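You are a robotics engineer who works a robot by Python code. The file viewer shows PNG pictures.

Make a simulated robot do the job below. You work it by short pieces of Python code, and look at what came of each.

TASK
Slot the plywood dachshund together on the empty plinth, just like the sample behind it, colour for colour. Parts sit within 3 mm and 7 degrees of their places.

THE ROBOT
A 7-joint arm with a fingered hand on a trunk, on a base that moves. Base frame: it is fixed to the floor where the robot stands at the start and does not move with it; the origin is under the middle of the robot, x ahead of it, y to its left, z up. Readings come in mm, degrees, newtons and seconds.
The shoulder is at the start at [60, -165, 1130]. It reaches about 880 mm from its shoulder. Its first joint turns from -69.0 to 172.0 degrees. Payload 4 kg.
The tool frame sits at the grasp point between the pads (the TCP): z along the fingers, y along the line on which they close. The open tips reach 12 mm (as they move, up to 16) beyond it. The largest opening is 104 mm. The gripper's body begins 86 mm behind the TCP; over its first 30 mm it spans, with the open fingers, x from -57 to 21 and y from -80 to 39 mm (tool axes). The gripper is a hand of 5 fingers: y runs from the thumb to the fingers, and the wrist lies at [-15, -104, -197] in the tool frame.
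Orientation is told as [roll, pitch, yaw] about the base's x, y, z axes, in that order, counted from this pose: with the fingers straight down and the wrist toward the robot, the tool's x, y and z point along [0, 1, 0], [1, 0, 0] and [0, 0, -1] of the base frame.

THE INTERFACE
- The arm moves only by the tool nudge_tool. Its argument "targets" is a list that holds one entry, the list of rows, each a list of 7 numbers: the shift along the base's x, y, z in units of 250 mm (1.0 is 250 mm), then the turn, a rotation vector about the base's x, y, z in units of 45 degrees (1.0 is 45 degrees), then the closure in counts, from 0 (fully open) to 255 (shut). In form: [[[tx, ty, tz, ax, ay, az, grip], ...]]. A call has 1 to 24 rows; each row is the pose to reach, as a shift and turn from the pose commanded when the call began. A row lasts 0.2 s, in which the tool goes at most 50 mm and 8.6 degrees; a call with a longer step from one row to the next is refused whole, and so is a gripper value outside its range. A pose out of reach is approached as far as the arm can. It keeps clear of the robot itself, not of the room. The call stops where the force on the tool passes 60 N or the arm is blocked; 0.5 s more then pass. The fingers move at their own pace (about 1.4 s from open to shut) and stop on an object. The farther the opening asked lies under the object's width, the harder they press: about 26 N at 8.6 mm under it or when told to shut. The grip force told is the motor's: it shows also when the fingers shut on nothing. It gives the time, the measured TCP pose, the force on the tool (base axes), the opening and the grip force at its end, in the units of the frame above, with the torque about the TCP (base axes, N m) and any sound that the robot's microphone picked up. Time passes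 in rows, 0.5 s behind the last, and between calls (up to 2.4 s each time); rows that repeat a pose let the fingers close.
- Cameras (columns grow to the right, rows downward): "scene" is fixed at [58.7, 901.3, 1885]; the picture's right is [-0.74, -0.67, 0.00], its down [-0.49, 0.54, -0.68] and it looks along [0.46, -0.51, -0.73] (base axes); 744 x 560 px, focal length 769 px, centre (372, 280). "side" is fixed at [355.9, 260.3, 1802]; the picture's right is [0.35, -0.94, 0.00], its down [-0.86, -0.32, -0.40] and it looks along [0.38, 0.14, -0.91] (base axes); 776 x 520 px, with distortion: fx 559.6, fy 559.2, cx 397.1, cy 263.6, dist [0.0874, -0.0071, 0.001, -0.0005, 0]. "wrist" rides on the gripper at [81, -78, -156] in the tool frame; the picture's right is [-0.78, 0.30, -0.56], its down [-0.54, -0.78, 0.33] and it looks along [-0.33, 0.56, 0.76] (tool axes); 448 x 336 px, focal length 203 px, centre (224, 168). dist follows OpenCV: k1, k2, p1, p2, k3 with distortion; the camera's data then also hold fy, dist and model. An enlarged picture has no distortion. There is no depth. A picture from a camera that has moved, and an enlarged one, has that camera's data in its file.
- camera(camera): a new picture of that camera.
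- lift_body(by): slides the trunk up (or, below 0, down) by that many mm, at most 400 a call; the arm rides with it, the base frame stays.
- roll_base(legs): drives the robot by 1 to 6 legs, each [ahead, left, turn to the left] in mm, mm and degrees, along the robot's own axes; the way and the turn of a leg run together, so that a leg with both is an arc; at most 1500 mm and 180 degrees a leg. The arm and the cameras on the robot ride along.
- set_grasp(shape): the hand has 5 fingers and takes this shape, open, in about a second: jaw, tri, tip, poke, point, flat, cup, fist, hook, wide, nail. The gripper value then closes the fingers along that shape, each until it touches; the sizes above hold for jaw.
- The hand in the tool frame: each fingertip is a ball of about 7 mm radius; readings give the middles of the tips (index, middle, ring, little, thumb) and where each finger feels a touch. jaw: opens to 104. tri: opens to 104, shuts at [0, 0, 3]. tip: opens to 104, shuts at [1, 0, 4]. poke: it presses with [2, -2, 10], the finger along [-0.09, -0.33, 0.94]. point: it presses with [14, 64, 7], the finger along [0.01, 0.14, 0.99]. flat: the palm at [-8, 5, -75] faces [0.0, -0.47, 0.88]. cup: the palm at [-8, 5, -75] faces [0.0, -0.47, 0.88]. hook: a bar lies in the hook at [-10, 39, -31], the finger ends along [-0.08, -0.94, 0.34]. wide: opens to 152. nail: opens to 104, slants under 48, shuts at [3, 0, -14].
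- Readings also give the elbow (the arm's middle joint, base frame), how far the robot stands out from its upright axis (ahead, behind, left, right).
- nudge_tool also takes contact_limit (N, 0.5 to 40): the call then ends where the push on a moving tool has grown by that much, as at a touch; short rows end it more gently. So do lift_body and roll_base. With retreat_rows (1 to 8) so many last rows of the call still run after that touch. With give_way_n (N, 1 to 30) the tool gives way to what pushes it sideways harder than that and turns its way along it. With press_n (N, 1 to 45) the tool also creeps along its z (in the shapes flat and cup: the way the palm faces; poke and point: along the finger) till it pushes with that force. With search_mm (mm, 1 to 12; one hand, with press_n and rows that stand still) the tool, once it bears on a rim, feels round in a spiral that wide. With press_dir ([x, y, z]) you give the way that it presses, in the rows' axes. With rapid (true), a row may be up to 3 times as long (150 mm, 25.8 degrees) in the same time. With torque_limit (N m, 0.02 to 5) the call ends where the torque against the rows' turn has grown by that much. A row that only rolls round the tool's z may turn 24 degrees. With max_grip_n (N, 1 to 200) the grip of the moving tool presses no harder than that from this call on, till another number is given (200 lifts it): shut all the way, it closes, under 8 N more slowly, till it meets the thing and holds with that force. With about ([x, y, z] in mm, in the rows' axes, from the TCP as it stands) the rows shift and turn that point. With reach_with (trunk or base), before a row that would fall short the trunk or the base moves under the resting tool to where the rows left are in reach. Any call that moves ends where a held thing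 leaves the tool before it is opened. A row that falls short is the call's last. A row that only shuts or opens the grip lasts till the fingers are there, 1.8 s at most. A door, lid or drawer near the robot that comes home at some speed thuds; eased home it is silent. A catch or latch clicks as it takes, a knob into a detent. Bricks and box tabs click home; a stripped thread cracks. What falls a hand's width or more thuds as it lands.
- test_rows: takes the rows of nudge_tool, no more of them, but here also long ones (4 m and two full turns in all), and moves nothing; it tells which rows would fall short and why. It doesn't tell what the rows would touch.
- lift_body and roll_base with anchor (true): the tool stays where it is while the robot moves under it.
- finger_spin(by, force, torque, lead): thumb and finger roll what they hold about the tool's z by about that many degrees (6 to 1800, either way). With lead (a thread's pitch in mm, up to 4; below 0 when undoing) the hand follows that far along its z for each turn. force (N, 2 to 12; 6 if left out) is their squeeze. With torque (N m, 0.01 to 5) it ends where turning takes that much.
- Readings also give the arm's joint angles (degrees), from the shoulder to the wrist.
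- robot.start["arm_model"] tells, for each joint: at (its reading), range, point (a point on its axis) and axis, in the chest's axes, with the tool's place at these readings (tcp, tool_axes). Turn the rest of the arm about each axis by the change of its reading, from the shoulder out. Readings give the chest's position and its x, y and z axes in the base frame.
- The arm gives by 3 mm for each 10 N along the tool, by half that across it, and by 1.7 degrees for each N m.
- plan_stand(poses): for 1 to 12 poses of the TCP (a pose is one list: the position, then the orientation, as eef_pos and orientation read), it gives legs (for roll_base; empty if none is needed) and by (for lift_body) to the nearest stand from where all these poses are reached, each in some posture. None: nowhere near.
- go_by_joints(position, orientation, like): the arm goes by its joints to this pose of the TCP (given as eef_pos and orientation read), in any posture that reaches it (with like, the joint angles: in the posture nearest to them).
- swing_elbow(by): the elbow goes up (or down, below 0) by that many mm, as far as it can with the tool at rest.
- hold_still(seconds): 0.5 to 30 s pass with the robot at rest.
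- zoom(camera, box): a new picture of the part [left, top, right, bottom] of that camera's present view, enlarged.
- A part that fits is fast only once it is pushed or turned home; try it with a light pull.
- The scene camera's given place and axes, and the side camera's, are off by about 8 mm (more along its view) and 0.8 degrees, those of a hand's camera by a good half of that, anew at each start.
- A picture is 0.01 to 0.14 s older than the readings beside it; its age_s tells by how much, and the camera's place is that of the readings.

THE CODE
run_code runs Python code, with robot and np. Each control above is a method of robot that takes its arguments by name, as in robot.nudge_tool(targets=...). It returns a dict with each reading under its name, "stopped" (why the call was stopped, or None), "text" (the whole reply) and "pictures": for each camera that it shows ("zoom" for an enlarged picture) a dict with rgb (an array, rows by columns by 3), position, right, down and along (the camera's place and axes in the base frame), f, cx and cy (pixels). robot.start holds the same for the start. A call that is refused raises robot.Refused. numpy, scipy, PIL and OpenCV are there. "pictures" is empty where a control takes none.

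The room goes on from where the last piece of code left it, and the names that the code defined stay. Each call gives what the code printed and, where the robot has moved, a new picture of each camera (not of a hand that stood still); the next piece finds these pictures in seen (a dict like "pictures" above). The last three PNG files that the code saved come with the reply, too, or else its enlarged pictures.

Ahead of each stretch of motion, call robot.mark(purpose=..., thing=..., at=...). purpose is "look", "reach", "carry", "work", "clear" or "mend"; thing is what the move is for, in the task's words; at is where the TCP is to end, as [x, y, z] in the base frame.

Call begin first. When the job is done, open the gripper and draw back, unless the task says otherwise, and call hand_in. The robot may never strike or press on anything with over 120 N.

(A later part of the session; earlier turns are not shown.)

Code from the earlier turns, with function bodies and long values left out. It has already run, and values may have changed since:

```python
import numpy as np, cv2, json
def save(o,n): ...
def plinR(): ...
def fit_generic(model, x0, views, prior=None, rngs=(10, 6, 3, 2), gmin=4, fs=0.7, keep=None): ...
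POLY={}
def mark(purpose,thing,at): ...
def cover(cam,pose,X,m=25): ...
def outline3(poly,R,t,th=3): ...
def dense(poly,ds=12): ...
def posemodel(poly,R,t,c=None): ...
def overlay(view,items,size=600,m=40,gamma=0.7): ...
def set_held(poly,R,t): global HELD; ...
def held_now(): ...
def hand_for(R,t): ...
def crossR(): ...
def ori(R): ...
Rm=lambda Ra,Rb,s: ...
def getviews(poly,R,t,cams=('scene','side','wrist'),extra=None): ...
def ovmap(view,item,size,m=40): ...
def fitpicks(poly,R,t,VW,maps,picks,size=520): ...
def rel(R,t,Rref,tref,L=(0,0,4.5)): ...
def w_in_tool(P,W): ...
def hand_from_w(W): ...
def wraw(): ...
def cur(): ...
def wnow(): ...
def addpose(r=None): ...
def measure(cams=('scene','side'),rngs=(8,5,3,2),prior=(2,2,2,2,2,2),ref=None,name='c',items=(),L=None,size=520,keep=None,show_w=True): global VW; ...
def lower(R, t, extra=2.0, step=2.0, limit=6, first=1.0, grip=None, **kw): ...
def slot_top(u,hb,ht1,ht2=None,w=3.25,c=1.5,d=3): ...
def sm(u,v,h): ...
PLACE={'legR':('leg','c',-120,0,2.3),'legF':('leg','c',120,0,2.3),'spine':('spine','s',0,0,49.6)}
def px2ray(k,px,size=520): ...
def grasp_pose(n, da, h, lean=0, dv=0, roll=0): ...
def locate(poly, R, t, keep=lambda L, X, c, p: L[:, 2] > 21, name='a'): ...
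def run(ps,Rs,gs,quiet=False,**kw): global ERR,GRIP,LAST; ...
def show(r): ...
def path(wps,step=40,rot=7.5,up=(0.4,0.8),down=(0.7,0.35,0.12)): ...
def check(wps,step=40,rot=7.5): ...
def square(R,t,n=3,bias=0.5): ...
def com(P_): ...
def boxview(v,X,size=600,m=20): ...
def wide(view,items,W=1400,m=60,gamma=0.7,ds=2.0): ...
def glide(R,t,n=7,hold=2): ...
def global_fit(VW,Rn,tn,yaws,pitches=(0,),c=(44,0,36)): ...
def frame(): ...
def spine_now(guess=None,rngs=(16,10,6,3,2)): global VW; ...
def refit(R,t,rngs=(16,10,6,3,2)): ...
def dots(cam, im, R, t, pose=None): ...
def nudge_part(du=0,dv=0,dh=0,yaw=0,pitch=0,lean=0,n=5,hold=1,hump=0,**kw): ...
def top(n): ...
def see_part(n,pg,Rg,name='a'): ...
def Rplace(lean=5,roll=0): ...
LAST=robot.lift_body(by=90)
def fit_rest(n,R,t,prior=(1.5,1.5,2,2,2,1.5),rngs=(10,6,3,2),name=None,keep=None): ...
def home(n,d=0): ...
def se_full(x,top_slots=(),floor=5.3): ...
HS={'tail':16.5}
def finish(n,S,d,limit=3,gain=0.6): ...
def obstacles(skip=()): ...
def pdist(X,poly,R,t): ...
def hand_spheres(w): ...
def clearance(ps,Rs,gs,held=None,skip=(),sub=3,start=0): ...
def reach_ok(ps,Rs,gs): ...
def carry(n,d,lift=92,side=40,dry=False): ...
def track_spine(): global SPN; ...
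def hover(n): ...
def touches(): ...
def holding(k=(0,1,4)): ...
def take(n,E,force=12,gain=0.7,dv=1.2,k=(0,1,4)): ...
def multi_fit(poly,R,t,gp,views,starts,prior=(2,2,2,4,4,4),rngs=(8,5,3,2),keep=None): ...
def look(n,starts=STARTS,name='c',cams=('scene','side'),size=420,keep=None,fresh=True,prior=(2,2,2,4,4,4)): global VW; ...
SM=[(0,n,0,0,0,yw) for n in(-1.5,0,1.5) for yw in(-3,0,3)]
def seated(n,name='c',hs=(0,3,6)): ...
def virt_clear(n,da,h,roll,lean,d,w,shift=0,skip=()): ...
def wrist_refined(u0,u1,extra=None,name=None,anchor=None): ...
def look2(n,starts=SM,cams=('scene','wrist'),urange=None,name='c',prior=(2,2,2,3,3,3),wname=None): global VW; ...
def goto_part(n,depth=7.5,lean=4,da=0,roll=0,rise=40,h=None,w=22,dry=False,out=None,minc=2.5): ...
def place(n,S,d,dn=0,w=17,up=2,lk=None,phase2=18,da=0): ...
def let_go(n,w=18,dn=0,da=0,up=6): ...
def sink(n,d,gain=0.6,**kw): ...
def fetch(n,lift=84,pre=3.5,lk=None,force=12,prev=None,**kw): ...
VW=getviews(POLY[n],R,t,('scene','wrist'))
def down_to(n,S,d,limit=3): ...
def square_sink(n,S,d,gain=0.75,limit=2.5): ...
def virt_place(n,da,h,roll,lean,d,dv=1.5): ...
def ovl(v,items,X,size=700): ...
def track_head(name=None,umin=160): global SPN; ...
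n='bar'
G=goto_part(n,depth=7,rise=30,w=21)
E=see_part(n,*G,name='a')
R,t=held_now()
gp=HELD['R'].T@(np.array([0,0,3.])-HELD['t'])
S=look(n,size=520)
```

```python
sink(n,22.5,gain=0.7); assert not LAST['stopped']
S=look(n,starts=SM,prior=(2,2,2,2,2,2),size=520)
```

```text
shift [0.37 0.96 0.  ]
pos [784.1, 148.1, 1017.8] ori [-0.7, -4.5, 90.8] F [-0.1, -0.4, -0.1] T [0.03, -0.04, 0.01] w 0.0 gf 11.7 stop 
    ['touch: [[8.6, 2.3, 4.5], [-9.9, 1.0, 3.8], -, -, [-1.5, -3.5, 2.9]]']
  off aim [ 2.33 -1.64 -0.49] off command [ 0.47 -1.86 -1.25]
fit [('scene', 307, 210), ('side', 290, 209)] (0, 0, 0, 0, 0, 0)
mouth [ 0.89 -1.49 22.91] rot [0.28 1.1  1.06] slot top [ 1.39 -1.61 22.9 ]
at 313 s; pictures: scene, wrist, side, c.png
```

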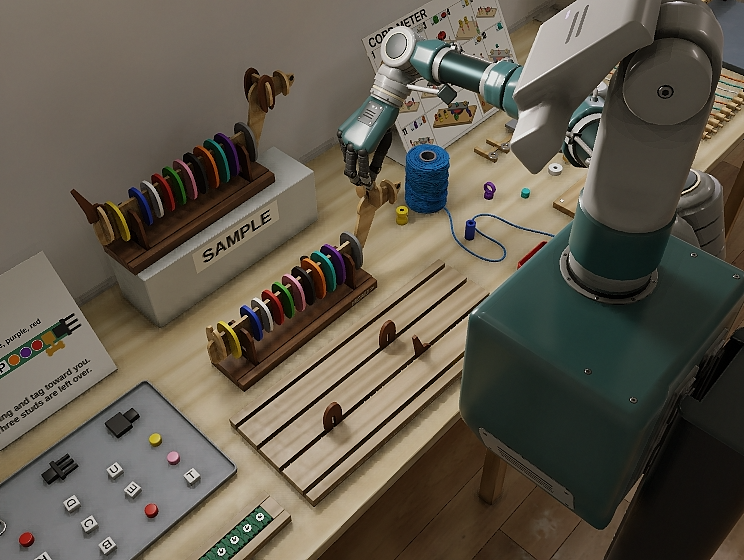

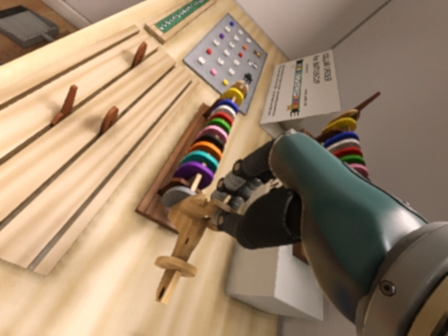

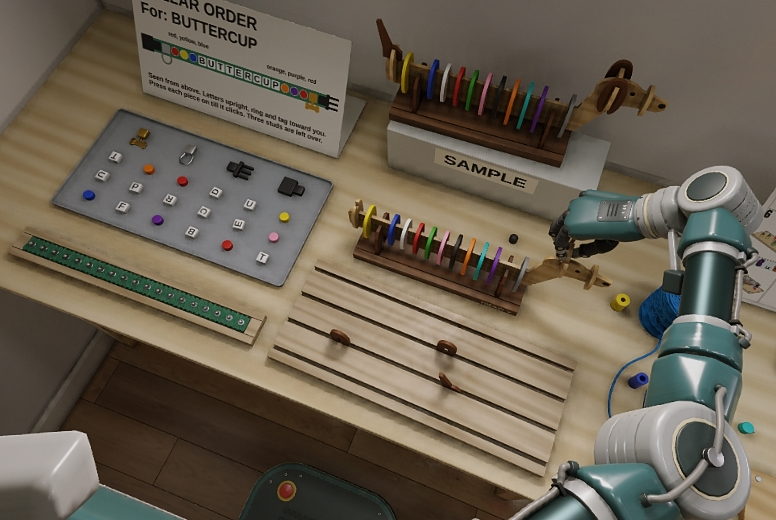

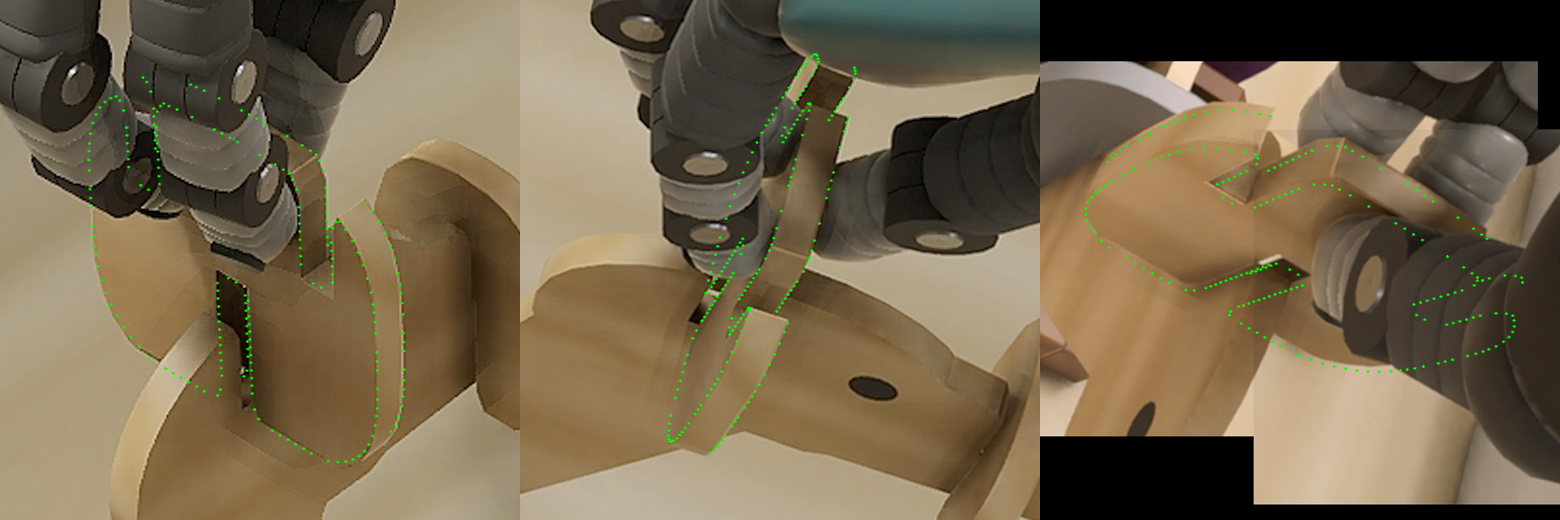

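```python
S['top'][1]=-2.0
finish(n,S,9.5); assert not LAST['stopped'] and LAST['force'][2]<2.5
let_go(n,w=18,dn=0,up=7)
for nn in ('earA','earB'):
  for dep in (8,9,10):
    for d in (7,9):
        print(nn,dep,d,[virt_clear(nn,0,top(nn)-dep,0,4,d+up,w,shift=sh) for w,sh,up in ((4,0,0),(12,0,2),(18,0,6))])
```

```text
shift 1.3 down 13.399999999999999
pos [783.6, 150.5, 1005.6] ori [-0.5, -4.3, 90.7] F [0.0, 0.1, 0.5] T [0.02, -0.02, 0.01] w 0.6 gf 11.8 stop 
    ['touch: [[8.9, 0.9, 3.7], [-9.3, 0.7, 3.5], -, -, [-0.7, -5.3, 3.1]]']
  off aim [-1.46 -0.21  0.19] off command [-0.99 -2.07 -1.06]
pos [783.8, 149.5, 1010.7] ori [-0.6, -4.3, 90.7] F [-0.4, 0.7, 0.0] T [0.03, 0.04, 0.01] w 15.9 gf 0.0 stop 
  off aim [ 2.41  0.23 -0.86] off command [ 1.42 -1.84 -1.93]
[[8.8, 15.3, 3.3], [-9.3, 15.2, 3.8], [-24.6, -7.2, -54.9], [-35.9, -7.8, -61.7], [-0.1, -16.9, 2.4]]
earA 8 7 [((-2.2, 'bar', [0.0, -10.0, 4.0]), [3.5, 2.8, 8.0]), ((-0.6, 'bar', [0.0, -14.0, 4.0]), [3.5, 2.8, 8.0]), ((3.1, 'bar', [0.0, -18.0, 4.0]), [3.5, 2.8, 8.0])]
earA 8 9 [((-0.2, 'bar', [0.0, -10.0, 4.0]), [3.5, 2.8, 8.0]), ((1.4, 'bar', [0.0, -14.0, 4.0]), [3.5, 2.8, 8.0]), ((5.1, 'bar', [0.0, -18.0, 4.0]), [3.5, 2.8, 8.0])]
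earA 9 7 [((-3.2, 'bar', [0.0, -10.0, 4.0]), [4.0, 3.4, 9.0]), ((-1.6, 'bar', [0.0, -14.0, 4.0]), [4.0, 3.4, 9.0]), ((2.1, 'bar', [0.0, -18.0, 4.0]), [4.0, 3.4, 9.0])]
earA 9 9 [((-1.2, 'bar', [0.0, -10.0, 4.0]), [4.0, 3.4, 9.0]), ((0.4, 'bar', [0.0, -14.0, 4.0]), [4.0, 3.4, 9.0]), ((4.1, 'bar', [0.0, -18.0, 4.0]), [4.0, 3.4, 9.0])]
earA 10 7 [((-4.2, 'bar', [0.0, -10.0, 4.0]), [4.5, 3.9, 10.0]), ((-2.6, 'bar', [0.0, -14.0, 4.0]), [4.5, 3.9, 10.0]), ((1.1, 'bar', [0.0, -18.0, 4.0]), [4.5, 3.9, 10.0])]
earA 10 9 [((-2.2, 'bar', [0.0, -10.0, 4.0]), [4.5, 3.9, 10.0]), ((-0.6, 'bar', [0.0, -14.0, 4.0]), [4.5, 3.9, 10.0]), ((3.1, 'bar', [0.0, -18.0, 4.0]), [4.5, 3.9, 10.0])]
earB 8 7 [((1.7, 'bar', [9.0, 7.0, 4.0]), [3.8, 3.1, 8.0]), ((3.4, 'bar', [9.0, 11.0, 4.0]), [3.8, 3.1, 8.0]), ((7.1, 'bar', [9.0, 14.0, 4.0]), [3.8, 3.1, 8.0])]
earB 8 9 [((3.3, 'bar', [9.0, 7.0, 4.0]), [3.8, 3.1, 8.0]), ((5.1, 'bar', [9.0, 11.0, 4.0]), [3.8, 3.1, 8.0]), ((8.9, 'bar', [9.0, 14.0, 4.0]), [3.8, 3.1, 8.0])]
earB 9 7 [((0.9, 'bar', [9.0, 7.0, 4.0]), [4.3, 3.6, 9.0]), ((2.5, 'bar', [9.0, 11.0, 4.0]), [4.3, 3.6, 9.0]), ((6.2, 'bar', [9.0, 14.0, 4.0]), [4.3, 3.6, 9.0])]
earB 9 9 [((2.4, 'bar', [9.0, 7.0, 4.0]), [4.3, 3.6, 9.0]), ((4.2, 'bar', [9.0, 11.0, 4.0]), [4.3, 3.6, 9.0]), ((8.0, 'bar', [9.0, 14.0, 4.0]), [4.3, 3.6, 9.0])]
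earB 10 7 [((0.2, 'bar', [9.0, 7.0, 4.0]), [4.8, 4.1, 10.0]), ((1.8, 'bar', [9.0, 11.0, 4.0]), [4.8, 4.1, 10.0]), ((5.3, 'bar', [9.0, 14.0, 4.0]), [4.8, 4.1, 10.0])]
earB 10 9 [((1.7, 'bar', [9.0, 7.0, 4.0]), [4.8, 4.1, 10.0]), ((3.4, 'bar', [9.0, 11.0, 4.0]), [4.8, 4.1, 10.0]), ((7.1, 'bar', [9.0, 14.0, 4.0]), [4.8, 4.1, 10.0])]
at 316 s; pictures: scene, wrist, side
```

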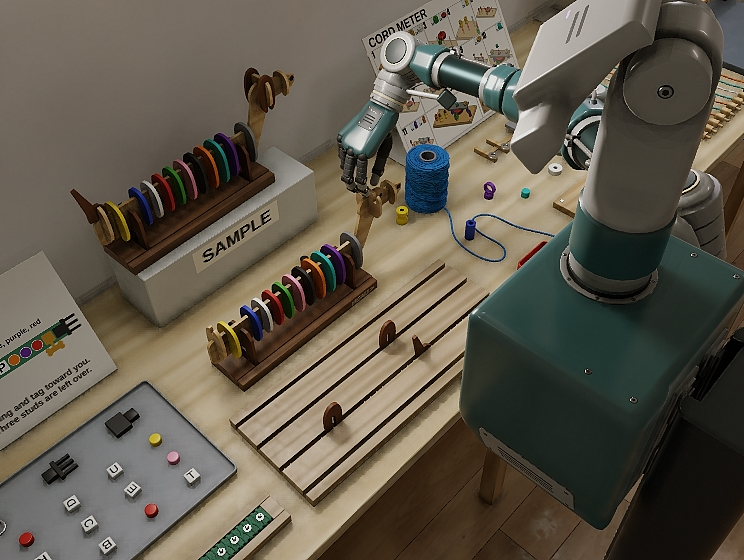

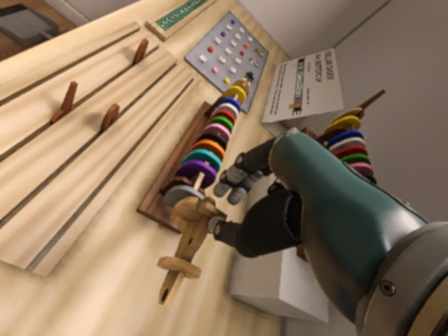

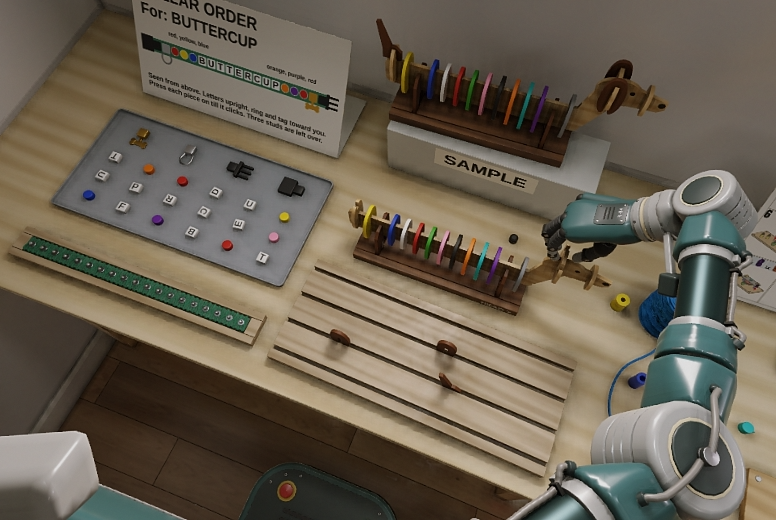

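```python
n='earA'
G=goto_part(n,depth=9,rise=30,w=21); E=see_part(n,*G,name='a'); track_head(); BAR=seated('bar',name='b')
```

```text
clearance [(('hand', 'earA'), (6.4, 16)), (('hand', 'bar'), (15.7, 1)), (('hand', 'tail'), (16.5, 17)), (('hand', 'spine'), (22.4, 1))]
18 rows
pos [619.7, 278.0, 871.4] ori [0.1, -4.0, -2.5] F [0.4, -1.0, -0.1] T [-0.01, -0.01, -0.01] w 18.6 gf 0.1 stop 
  off aim [-3.12 -0.81  0.23] off command [-1.7  -2.65 -1.7 ]
seen off [0.75 0.83 0.59] [('wrist', 216, 123)] hand off the grasp (u,v,h) [ 0.21 -2.9  -0.06]
head [-0.14  0.55  0.01 -0.07 -0.12  0.06] [('scene', 315, 259), ('side', 329, 288)]
bar seated off [-0.34 -0.15 -0.44] [ 0.39  0.69 -0.32] [('scene', 328, 256), ('side', 203, 164)]
at 320 s; pictures: scene, wrist, side, a.png, b.png
```

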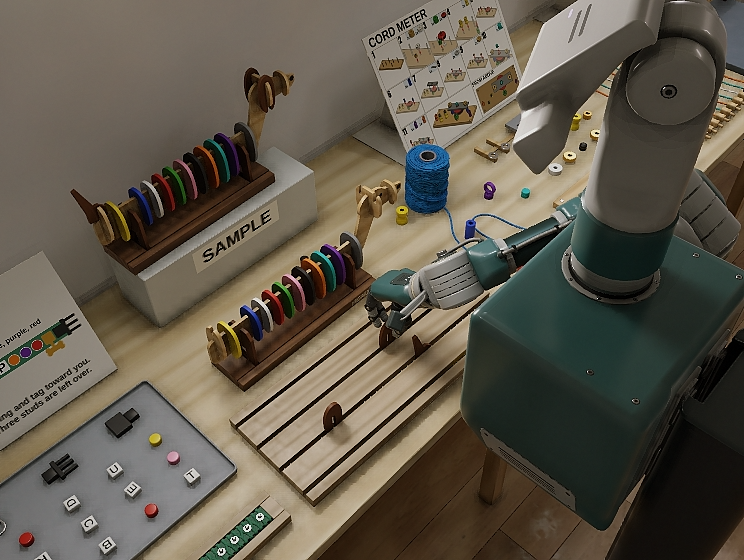

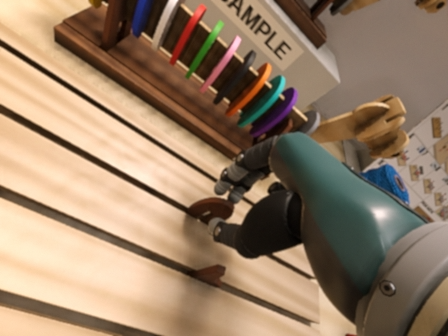

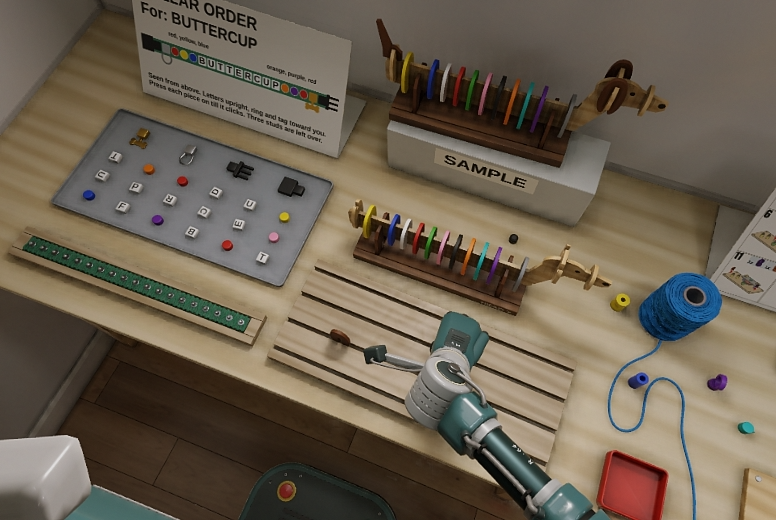

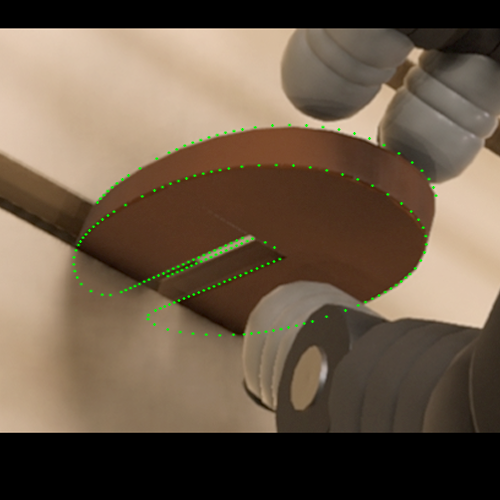

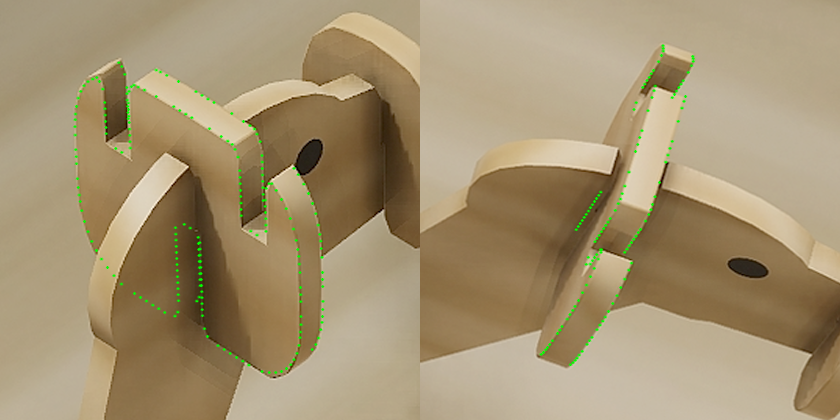

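```python
take(n,E,gain=0.75)
R,t=held_now(); gp=HELD['R'].T@(np.array([0,0,3.])-HELD['t']); gp[1]=0
set_held(POLY[n],*posemodel(POLY[n],R,t,c=gp)([0,0,0,0,0,5])[1:])
carry(n,70,lift=92,side=55,dry=True)
carry(n,70,lift=92,side=55); print(holding())
S=look(n,size=520)
```

```text
pos [623.8, 279.2, 870.9] ori [0.1, -4.0, -2.5] F [0.3, -0.2, -0.2] T [0.0, -0.02, 0.01] w 0.3 gf 12.4 stop 
    ['touch: [[9.2, 3.5, 4.4], [-8.2, 2.5, 3.9], -, -, [0.4, -3.5, 3.0]]']
  off aim [-1.49  0.6  -1.64] off command [-3.19 -2.05 -3.34]
[[9.2, 6.8, 3.7], [-8.0, 7.9, 4.0], [-24.7, -6.6, -59.3], [-36.4, -7.5, -65.7], [-0.1, -8.0, 2.9]] grip point on part [-0.34 -1.35 66.54]
clearance [(('part', 'bar'), (7.4, 13)), (('part', 'spine'), (18.1, 12)), (('hand', 'tail'), (45.8, 2)), (('part', 'muzzle'), (46.4, 12))]
14 rows
clearance [(('part', 'bar'), (7.4, 13)), (('part', 'spine'), (18.1, 12)), (('hand', 'tail'), (45.8, 2)), (('part', 'muzzle'), (46.4, 12))]
14 rows
pos [802.2, 148.2, 1073.5] ori [-0.5, -3.9, -5.9] F [0.4, -0.5, -0.1] T [0.01, 0.01, -0.01] w 0.4 gf 11.9 stop 
    ['touch: [[7.9, 3.0, 3.4], [-8.8, 2.7, 3.8], -, -, [1.0, -3.2, 2.7]]']
  off aim [ 2.51 -0.02  2.83] off command [-0.67 -2.07 -0.51]
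[[7.4, 7.3, 3.3], [-8.3, 8.0, 3.9], [-24.7, -5.2, -65.4], [-37.3, -6.1, -70.9], [-0.1, -8.0, 2.9]]
True
fit [('scene', 311, 278), ('side', 178, 127)] (0, 0, 0, 3, 0, -6)
mouth [-0.24  0.64 71.95] rot [-0.44  0.71 -4.59] slot top [ 0.33  0.95 71.95]
at 325 s; pictures: scene, wrist, side, c.png
```

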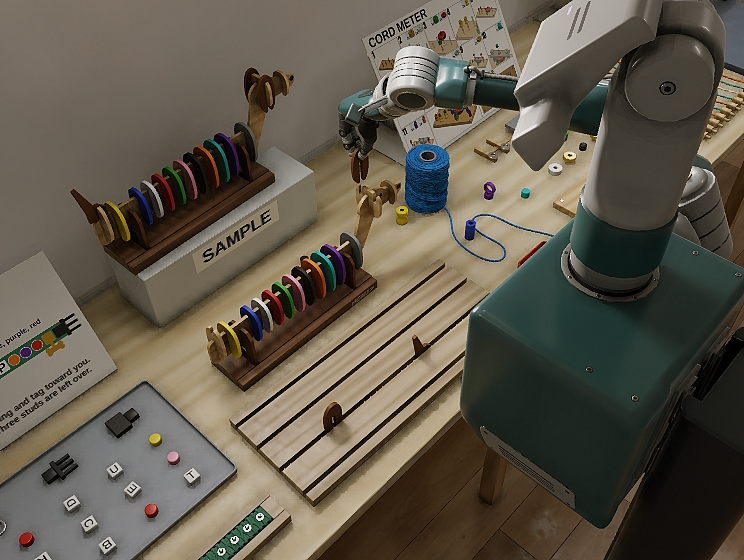

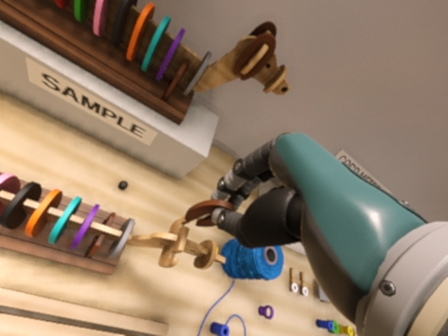

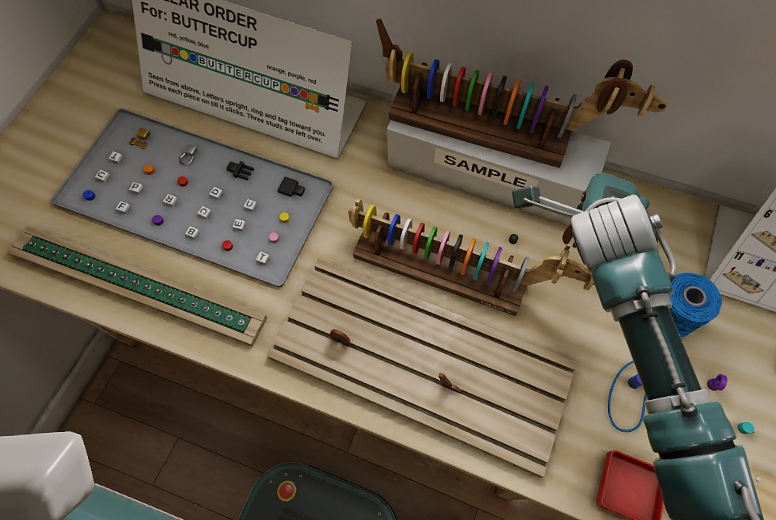

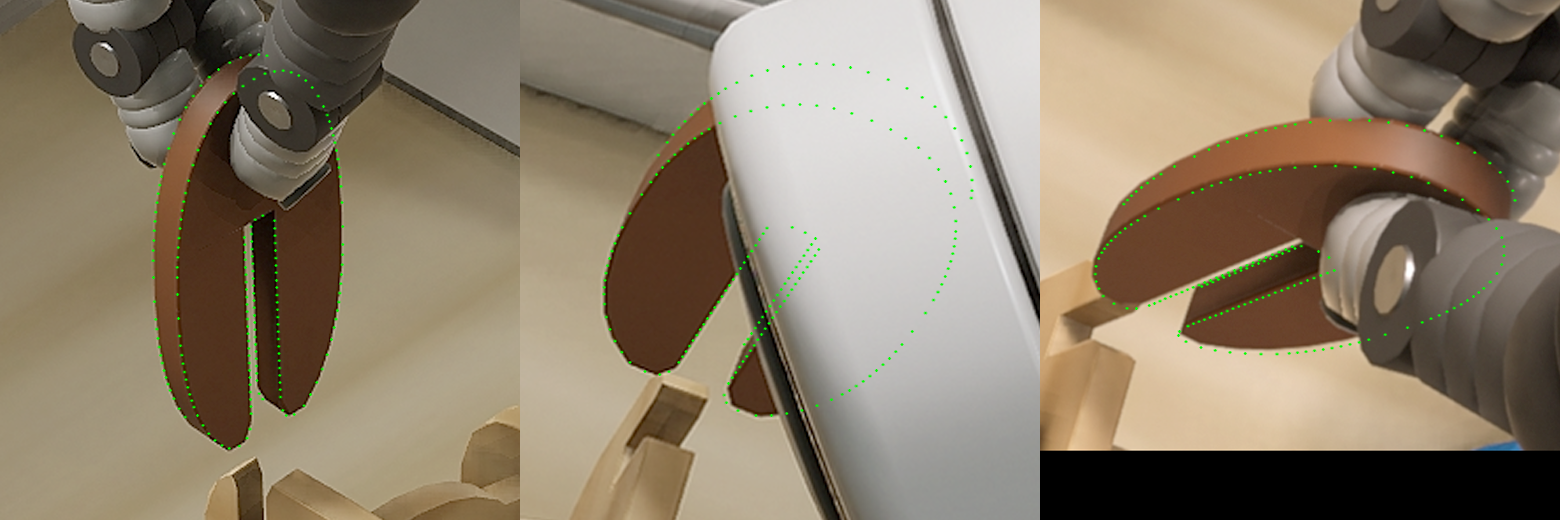

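```python
print('grip point',HELD['R'].T@(np.array([0,0,3.])-HELD['t']))
sink(n,23,limit=2); assert not LAST['stopped']
S=look(n,starts=SM,prior=(2,2,2,2,2,2),size=520); print('grip point',HELD['R'].T@(np.array([0,0,3.])-HELD['t']))
```

```text
grip point [-1.02 -0.01 67.43]
shift [-0.25 -0.82 -0.  ]
pos [801.0, 149.8, 1021.7] ori [-1.0, -4.3, -1.4] F [0.6, 0.6, -0.1] T [0.01, 0.02, -0.02] w 0.8 gf 11.8 stop 
    ['touch: [[9.1, 2.3, 4.4], [-9.7, 2.7, 4.0], -, -, [0.4, -3.6, 3.2]]']
  off aim [ 0.24 -0.01 -2.46] off command [-0.43 -2.09 -2.96]
fit [('scene', 258, 203), ('side', 185, 92)] (0, 1.5, 0, 0, 0, 3)
mouth [-1.05  0.18 20.82] rot [-0.22  1.02  1.87] slot top [-0.27  0.36 20.81]
grip point [-0.9   0.38 66.8 ]
at 328 s; pictures: scene, wrist, side, c.png
```

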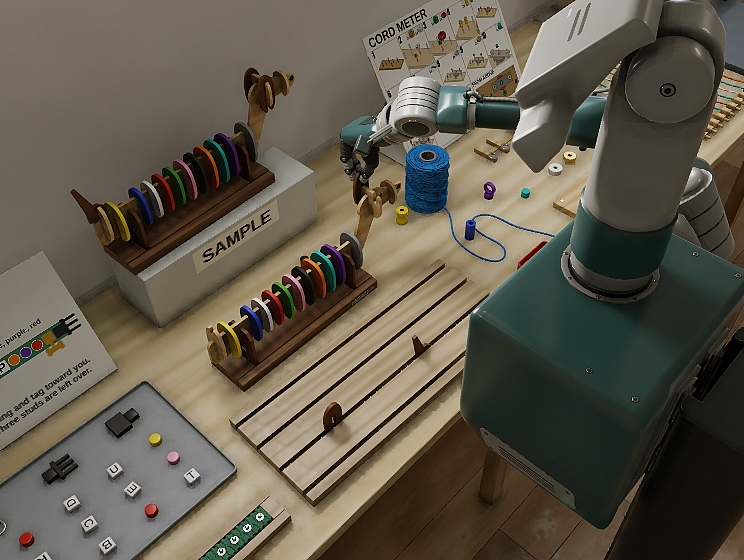

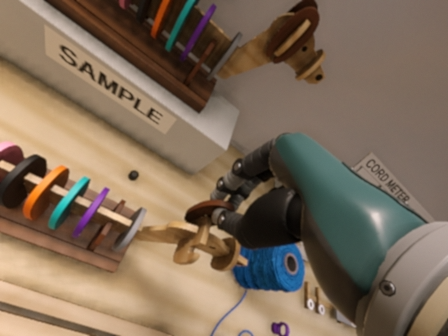

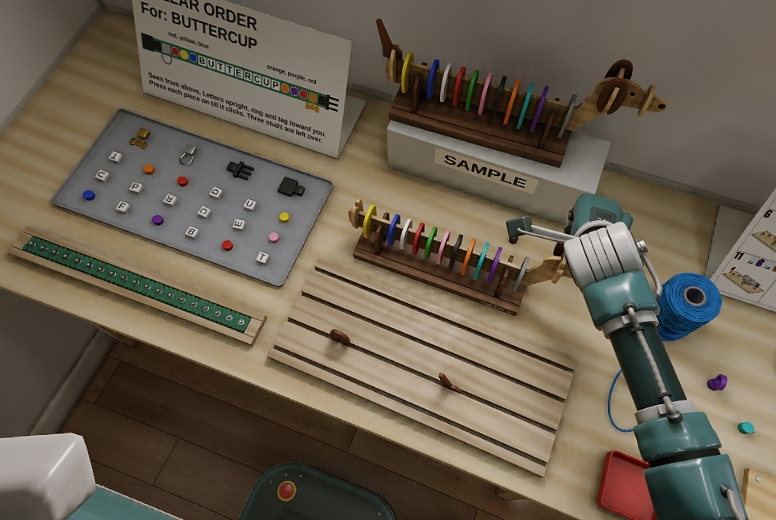

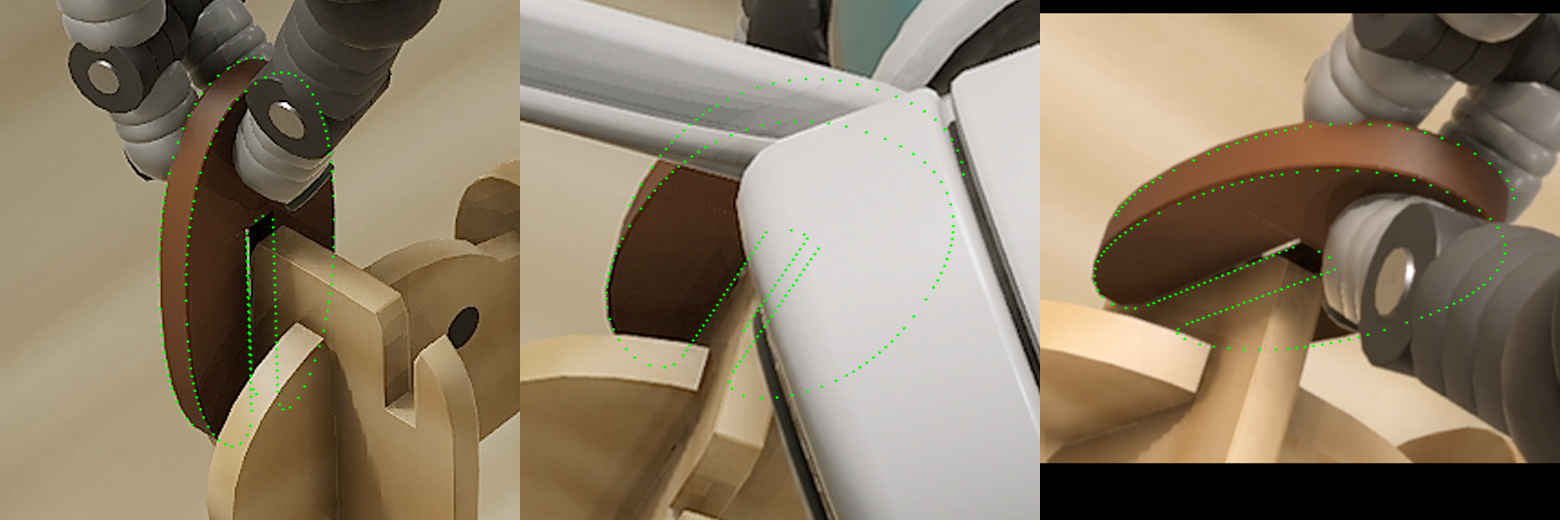

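```python
finish(n,S,12,limit=2); assert not LAST['stopped'] and LAST['force'][2]<2.5
let_go(n,w=18,dn=1,up=6)
n='earB'
G=goto_part(n,depth=9,rise=34,w=21); E=see_part(n,*G,name='a'); track_head(); BAR=seated('bar',name=None); seated('earA',name='b',hs=(0,4,8,12))
```

```text
shift 0 down 8.809999999999999
pos [800.3, 150.7, 1013.8] ori [-1.0, -4.3, -1.4] F [-0.1, 0.2, -0.1] T [0.01, 0.0, 0.03] w 0.3 gf 12.2 stop 
    ['touch: [[10.0, 0.9, 4.4], [-8.3, 2.8, 2.9], -, -, [-0.3, -2.2, 3.1]]']
  off aim [-0.24  0.66  2.1 ] off command [-0.67 -1.43 -0.86]
pos [803.4, 149.0, 1019.7] ori [-1.0, -4.3, -1.4] F [0.4, 1.0, 0.3] T [0.01, 0.01, -0.03] w 16.7 gf 0.1 stop 
  off aim [-0.83 -1.45 -1.54] off command [-1.5  -2.88 -2.41]
[[9.1, 15.8, 4.1], [-7.2, 16.1, 4.1], [-24.6, -7.1, -56.4], [-35.3, -8.0, -61.6], [-0.2, -16.6, 3.9]]
clearance [(('hand', 'earB'), (6.4, 14)), (('hand', 'earA'), (18.3, 1)), (('hand', 'bar'), (21.2, 1)), (('hand', 'spine'), (31.3, 1))]
16 rows
pos [578.6, 461.7, 871.8] ori [0.1, -3.9, -2.6] F [0.0, 0.0, 0.8] T [0.02, 0.03, 0.01] w 18.4 gf 0.1 stop 
  off aim [1.56 1.23 1.73] off command [ 0.06 -1.65 -0.67]
seen off [-0.1   0.05  0.69] [('wrist', 205, 113)] hand off the grasp (u,v,h) [-1.22  2.52  1.34]
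head [-0.1   0.29  0.   -0.14 -0.07 -0.02] [('scene', 312, 258), ('side', 324, 282)]
bar seated off [ 0.02 -0.01 -0.21] [0.2  0.9  2.94] [('scene', 284, 202), ('side', 278, 233)]
earA seated off [-0.81  0.43 -0.95] [-0.57  0.57  2.94] [('scene', 242, 191), ('side', 234, 181)]
at 336 s; pictures: scene, wrist, side, a.png, b.png
```

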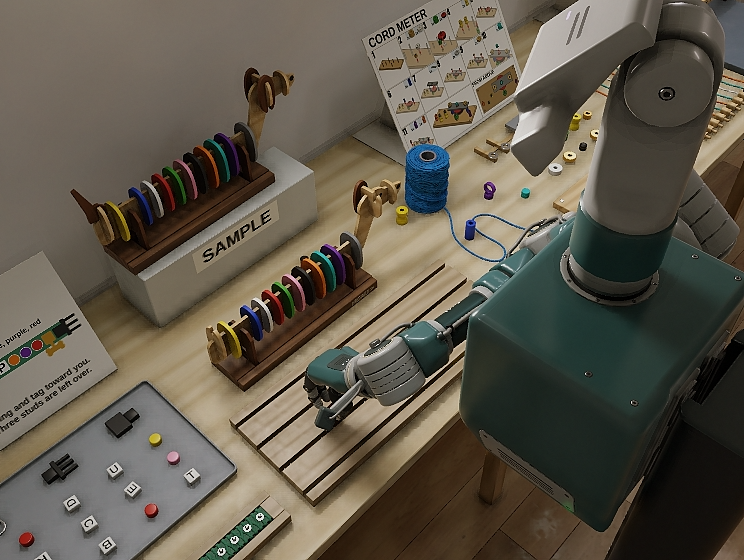

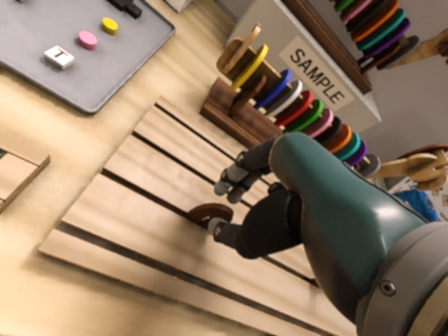

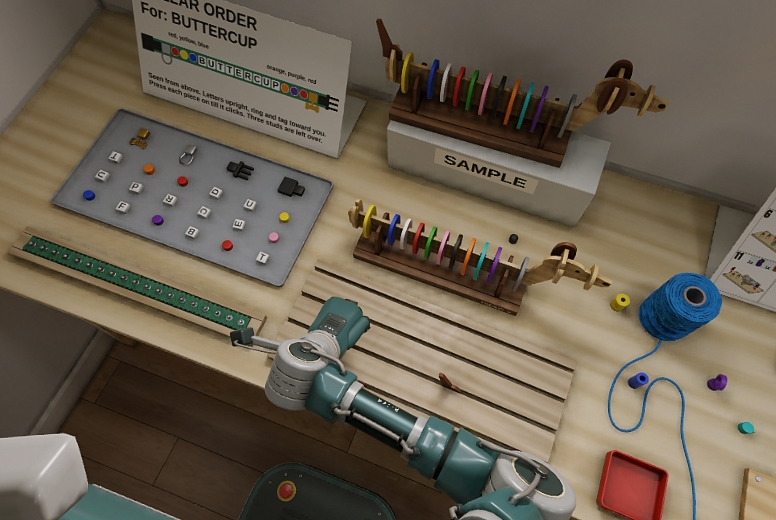

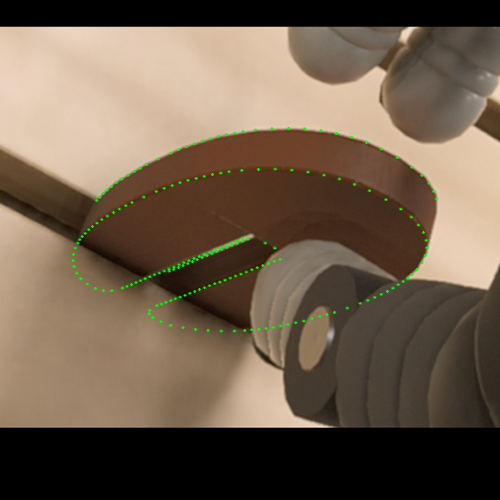

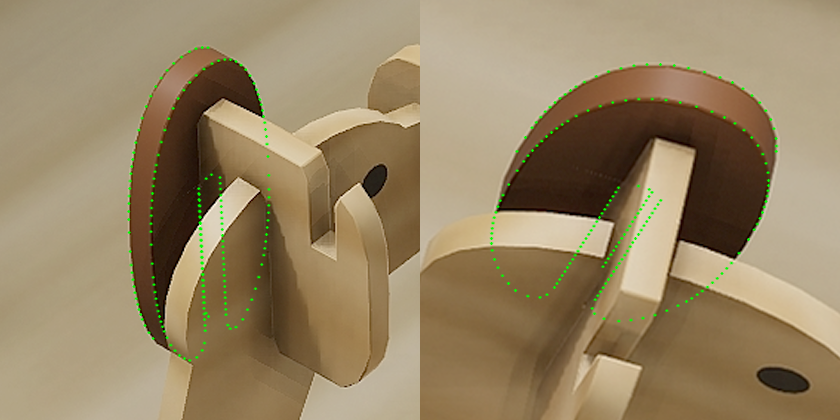

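```python
p_=list(PLACE['earB']); p_[2]=193.55; PLACE['earB']=tuple(p_)
for d in (8,10):
    print(d,[virt_clear('earB',0,top('earB')-9,0,4,d+up,w,shift=sh) for w,sh,up in ((4,0,0),(12,0,2),(18,0,6),(18,-1,6))])
take(n,E,gain=0.7)
R,t=held_now(); gp=HELD['R'].T@(np.array([0,0,3.])-HELD['t']); gp[1]=0
set_held(POLY[n],*posemodel(POLY[n],R,t,c=gp)([0,0,0,0,0,7.5])[1:])
carry(n,69.5,lift=90,side=40); print(holding())
S=look(n,size=520); print('grip point',HELD['R'].T@(np.array([0,0,3.])-HELD['t']))
```

```text
8 [((1.3, 'bar', [9.0, 7.0, 4.0]), [4.3, 3.6, 9.0]), ((3.1, 'bar', [9.0, 11.0, 4.0]), [4.3, 3.6, 9.0]), ((6.8, 'bar', [9.0, 14.0, 4.0]), [4.3, 3.6, 9.0]), ((6.8, 'bar', [9.0, 14.0, 4.0]), [4.3, 3.6, 9.0])]
10 [((2.9, 'bar', [9.0, 7.0, 4.0]), [4.3, 3.6, 9.0]), ((4.8, 'bar', [9.0, 11.0, 4.0]), [4.3, 3.6, 9.0]), ((8.7, 'bar', [9.0, 14.0, 4.0]), [4.3, 3.6, 9.0]), ((8.7, 'bar', [9.0, 14.0, 4.0]), [4.3, 3.6, 9.0])]
pos [579.5, 460.8, 870.8] ori [0.1, -3.9, -2.6] F [-0.4, -0.2, -0.5] T [-0.04, 0.01, -0.03] w 2.4 gf 11.8 stop 
    ['touch: [[9.3, 2.3, 3.6], [-8.7, 1.9, 2.4], -, -, [0.2, -4.8, 2.9]]']
  off aim [-0.16 -1.33 -1.91] off command [-0.1  -2.97 -2.58]
[[9.2, 6.9, 4.2], [-8.3, 6.0, 4.3], [-24.8, -6.9, -60.2], [-36.6, -6.7, -66.0], [-0.5, -9.7, 2.3]] grip point on part [ 0.15  1.37 66.55]
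clearance [(('part', 'bar'), (6.8, 16)), (('part', 'spine'), (19.4, 16)), (('part', 'earA'), (30.0, 16)), (('part', 'muzzle'), (45.5, 16))]
17 rows
pos [767.8, 149.1, 1072.1] ori [-0.3, -3.9, -9.2] F [1.0, 0.4, -0.6] T [-0.02, -0.04, 0.02] w 2.4 gf 12.1 stop 
    ['touch: [[9.0, 2.1, 3.2], [-10.4, 2.6, 3.9], -, -, [-0.2, -3.4, 2.8]]']
  off aim [ 1.46 -1.42  1.91] off command [ 1.36 -4.4  -0.67]
[[9.2, 6.9, 4.2], [-10.3, 7.5, 4.7], [-24.2, -4.3, -66.2], [-37.6, -5.8, -70.5], [0.6, -9.1, 3.4]]
True
fit [('scene', 312, 282), ('side', 58, 34)] (0, -2, 0, 3, 0, 0)
mouth [ 0.66  0.94 69.91] rot [-1.    1.85 -8.46] slot top [ 2.13  1.6  69.88]
grip point [-1.16  0.82 68.08]
at 341 s; pictures: scene, wrist, side, c.png
```

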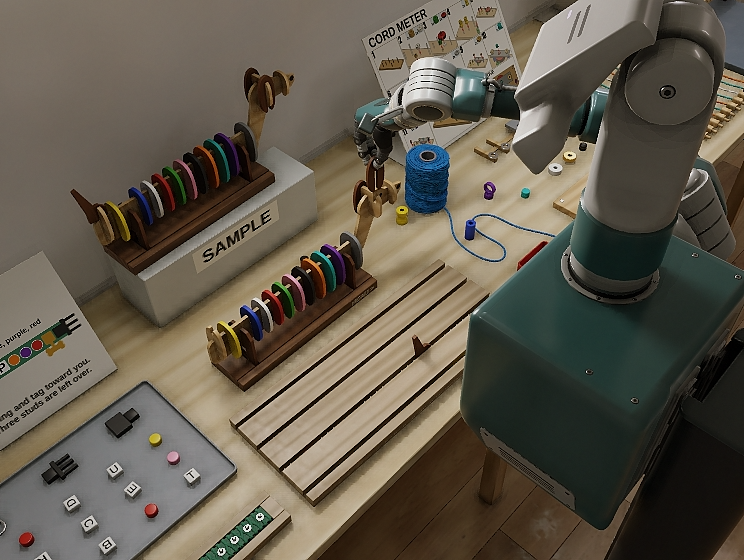

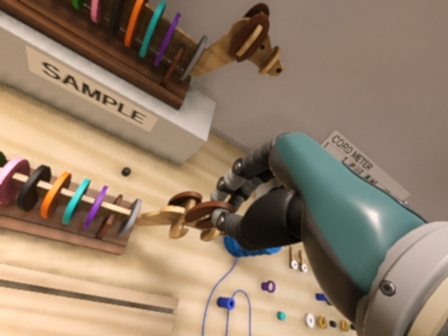

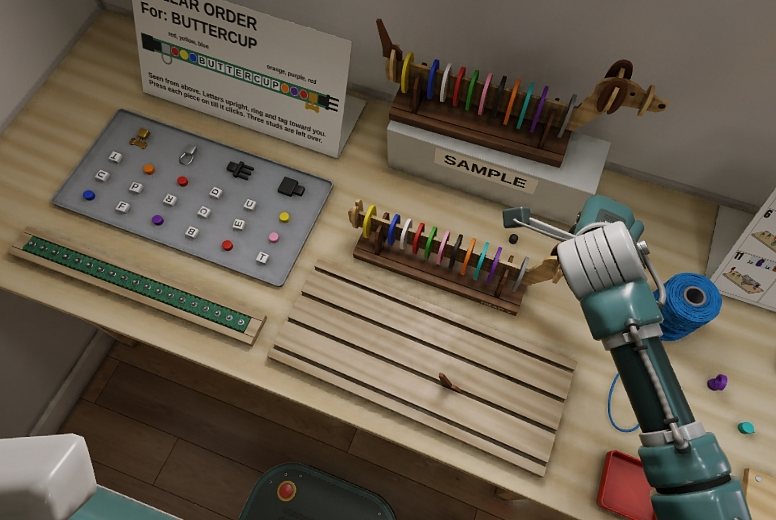

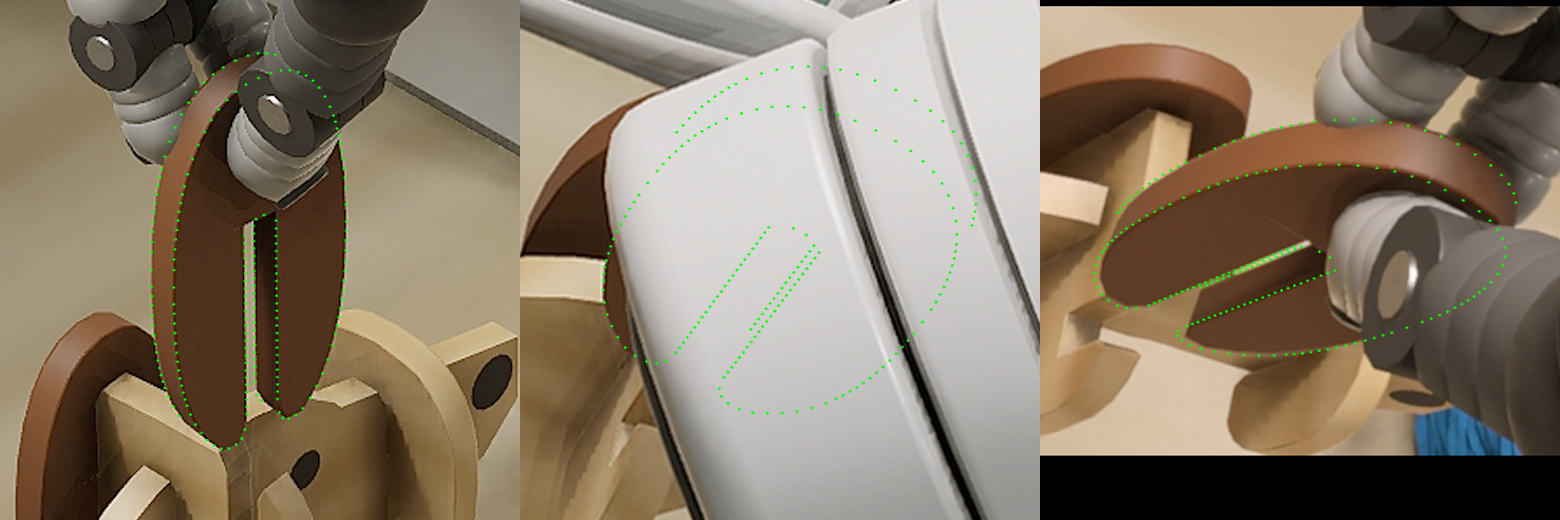

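```python
Rb,tb=home('bar'); _,Rb,tb=posemodel(POLY['bar'],Rb,tb,c=(0,0,HS['bar']))(np.r_[BAR[0],BAR[1]])
def look3(n,ref,name='c',starts=SM,prior=(2,2,2,3,3,3),keepref=None):
    global VW
    pr,Rr,tr=ref; R,t=held_now(); wp=wnow()
    X=np.vstack(list(outline3(dense(POLY[n]),R,t))+list(outline3(dense(pr),Rr,tr)))
    im=cover('wrist',wp,X,m=35); md=posemodel(pr,Rr,tr)
    x,info,sd=fit_generic(md,np.zeros(6),[(im,'wrist',wp)],prior=np.array([1.,1.,1.,.15,.15,.15]),rngs=(6,4,3,2),gmin=3,keep=keepref)
    _,Rf,tf=md(x); Rd=Rr@Rf.T; wp2=(tr+Rd@(wp[0]-tf),Rd@wp[1]); print('wrist fix',x,info)
    VW=getviews(POLY[n],R,t,['scene'],extra=X)+[(im,'wrist',wp2)]
    S=look(n,starts=starts,name=None,cams=('scene','wrist'),fresh=False,prior=prior)
    save(np.hstack([overlay(v,[(POLY[n],S['R'],S['t']),ref],700,m=110) for v in VW]),name); return S
S=look3(n,(POLY['bar'],Rb,tb))
```

```text
wrist fix [ 0.48 -0.6   0.57 -0.03  0.01  0.02] [('wrist', 231, 125)]
fit [('scene', 310, 285), ('wrist', 275, 175)] (0, -1.5, 0, 0, 0, 3)
mouth [ 0.41  0.56 70.51] rot [-0.65  1.4  -8.39] slot top [ 1.52  0.98 70.49]
at 341 s; pictures: c.png
```

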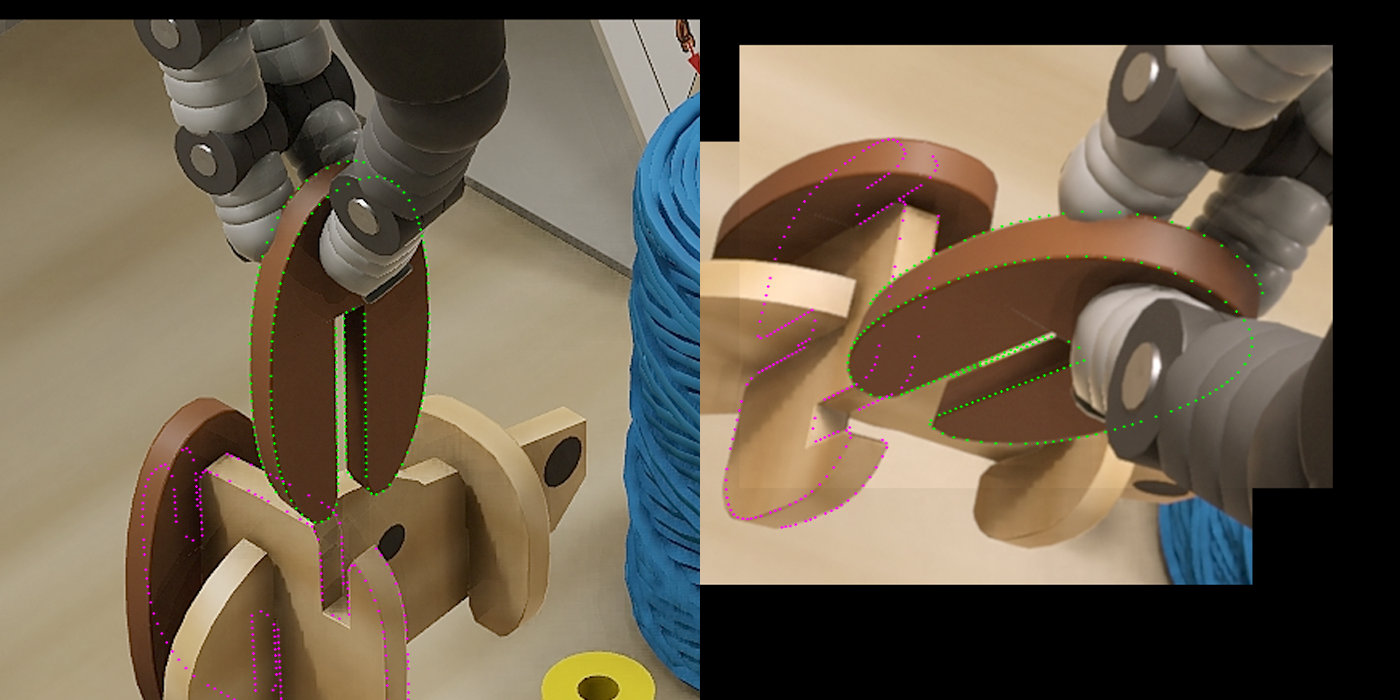

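```python
sink(n,23.5,limit=2); assert not LAST['stopped']
S=look3(n,(POLY['bar'],Rb,tb))
```

```text
shift [-1.22 -0.92  0.  ]
pos [767.5, 149.6, 1022.8] ori [-1.4, -4.4, -0.3] F [0.1, -0.7, -0.4] T [0.0, 0.0, 0.01] w 3.3 gf 12.0 stop 
    ['touch: [[9.3, 1.8, 3.0], [-8.9, 1.8, 2.9], -, -, [0.1, -4.7, 2.8]]']
  off aim [-0.91  2.39 -2.87] off command [ 0.44 -2.   -3.54]
wrist fix [-0.69  1.2   0.94  0.1  -0.07  0.13] [('wrist', 203, 78)]
fit [('scene', 295, 225), ('wrist', 241, 116)] (0, -1.5, 0, 0, 0, 0)
mouth [ 0.86  0.29 21.79] rot [ 0.26 -1.12  0.06] slot top [-0.    0.09 21.78]
at 345 s; pictures: scene, wrist, side, c.png
```

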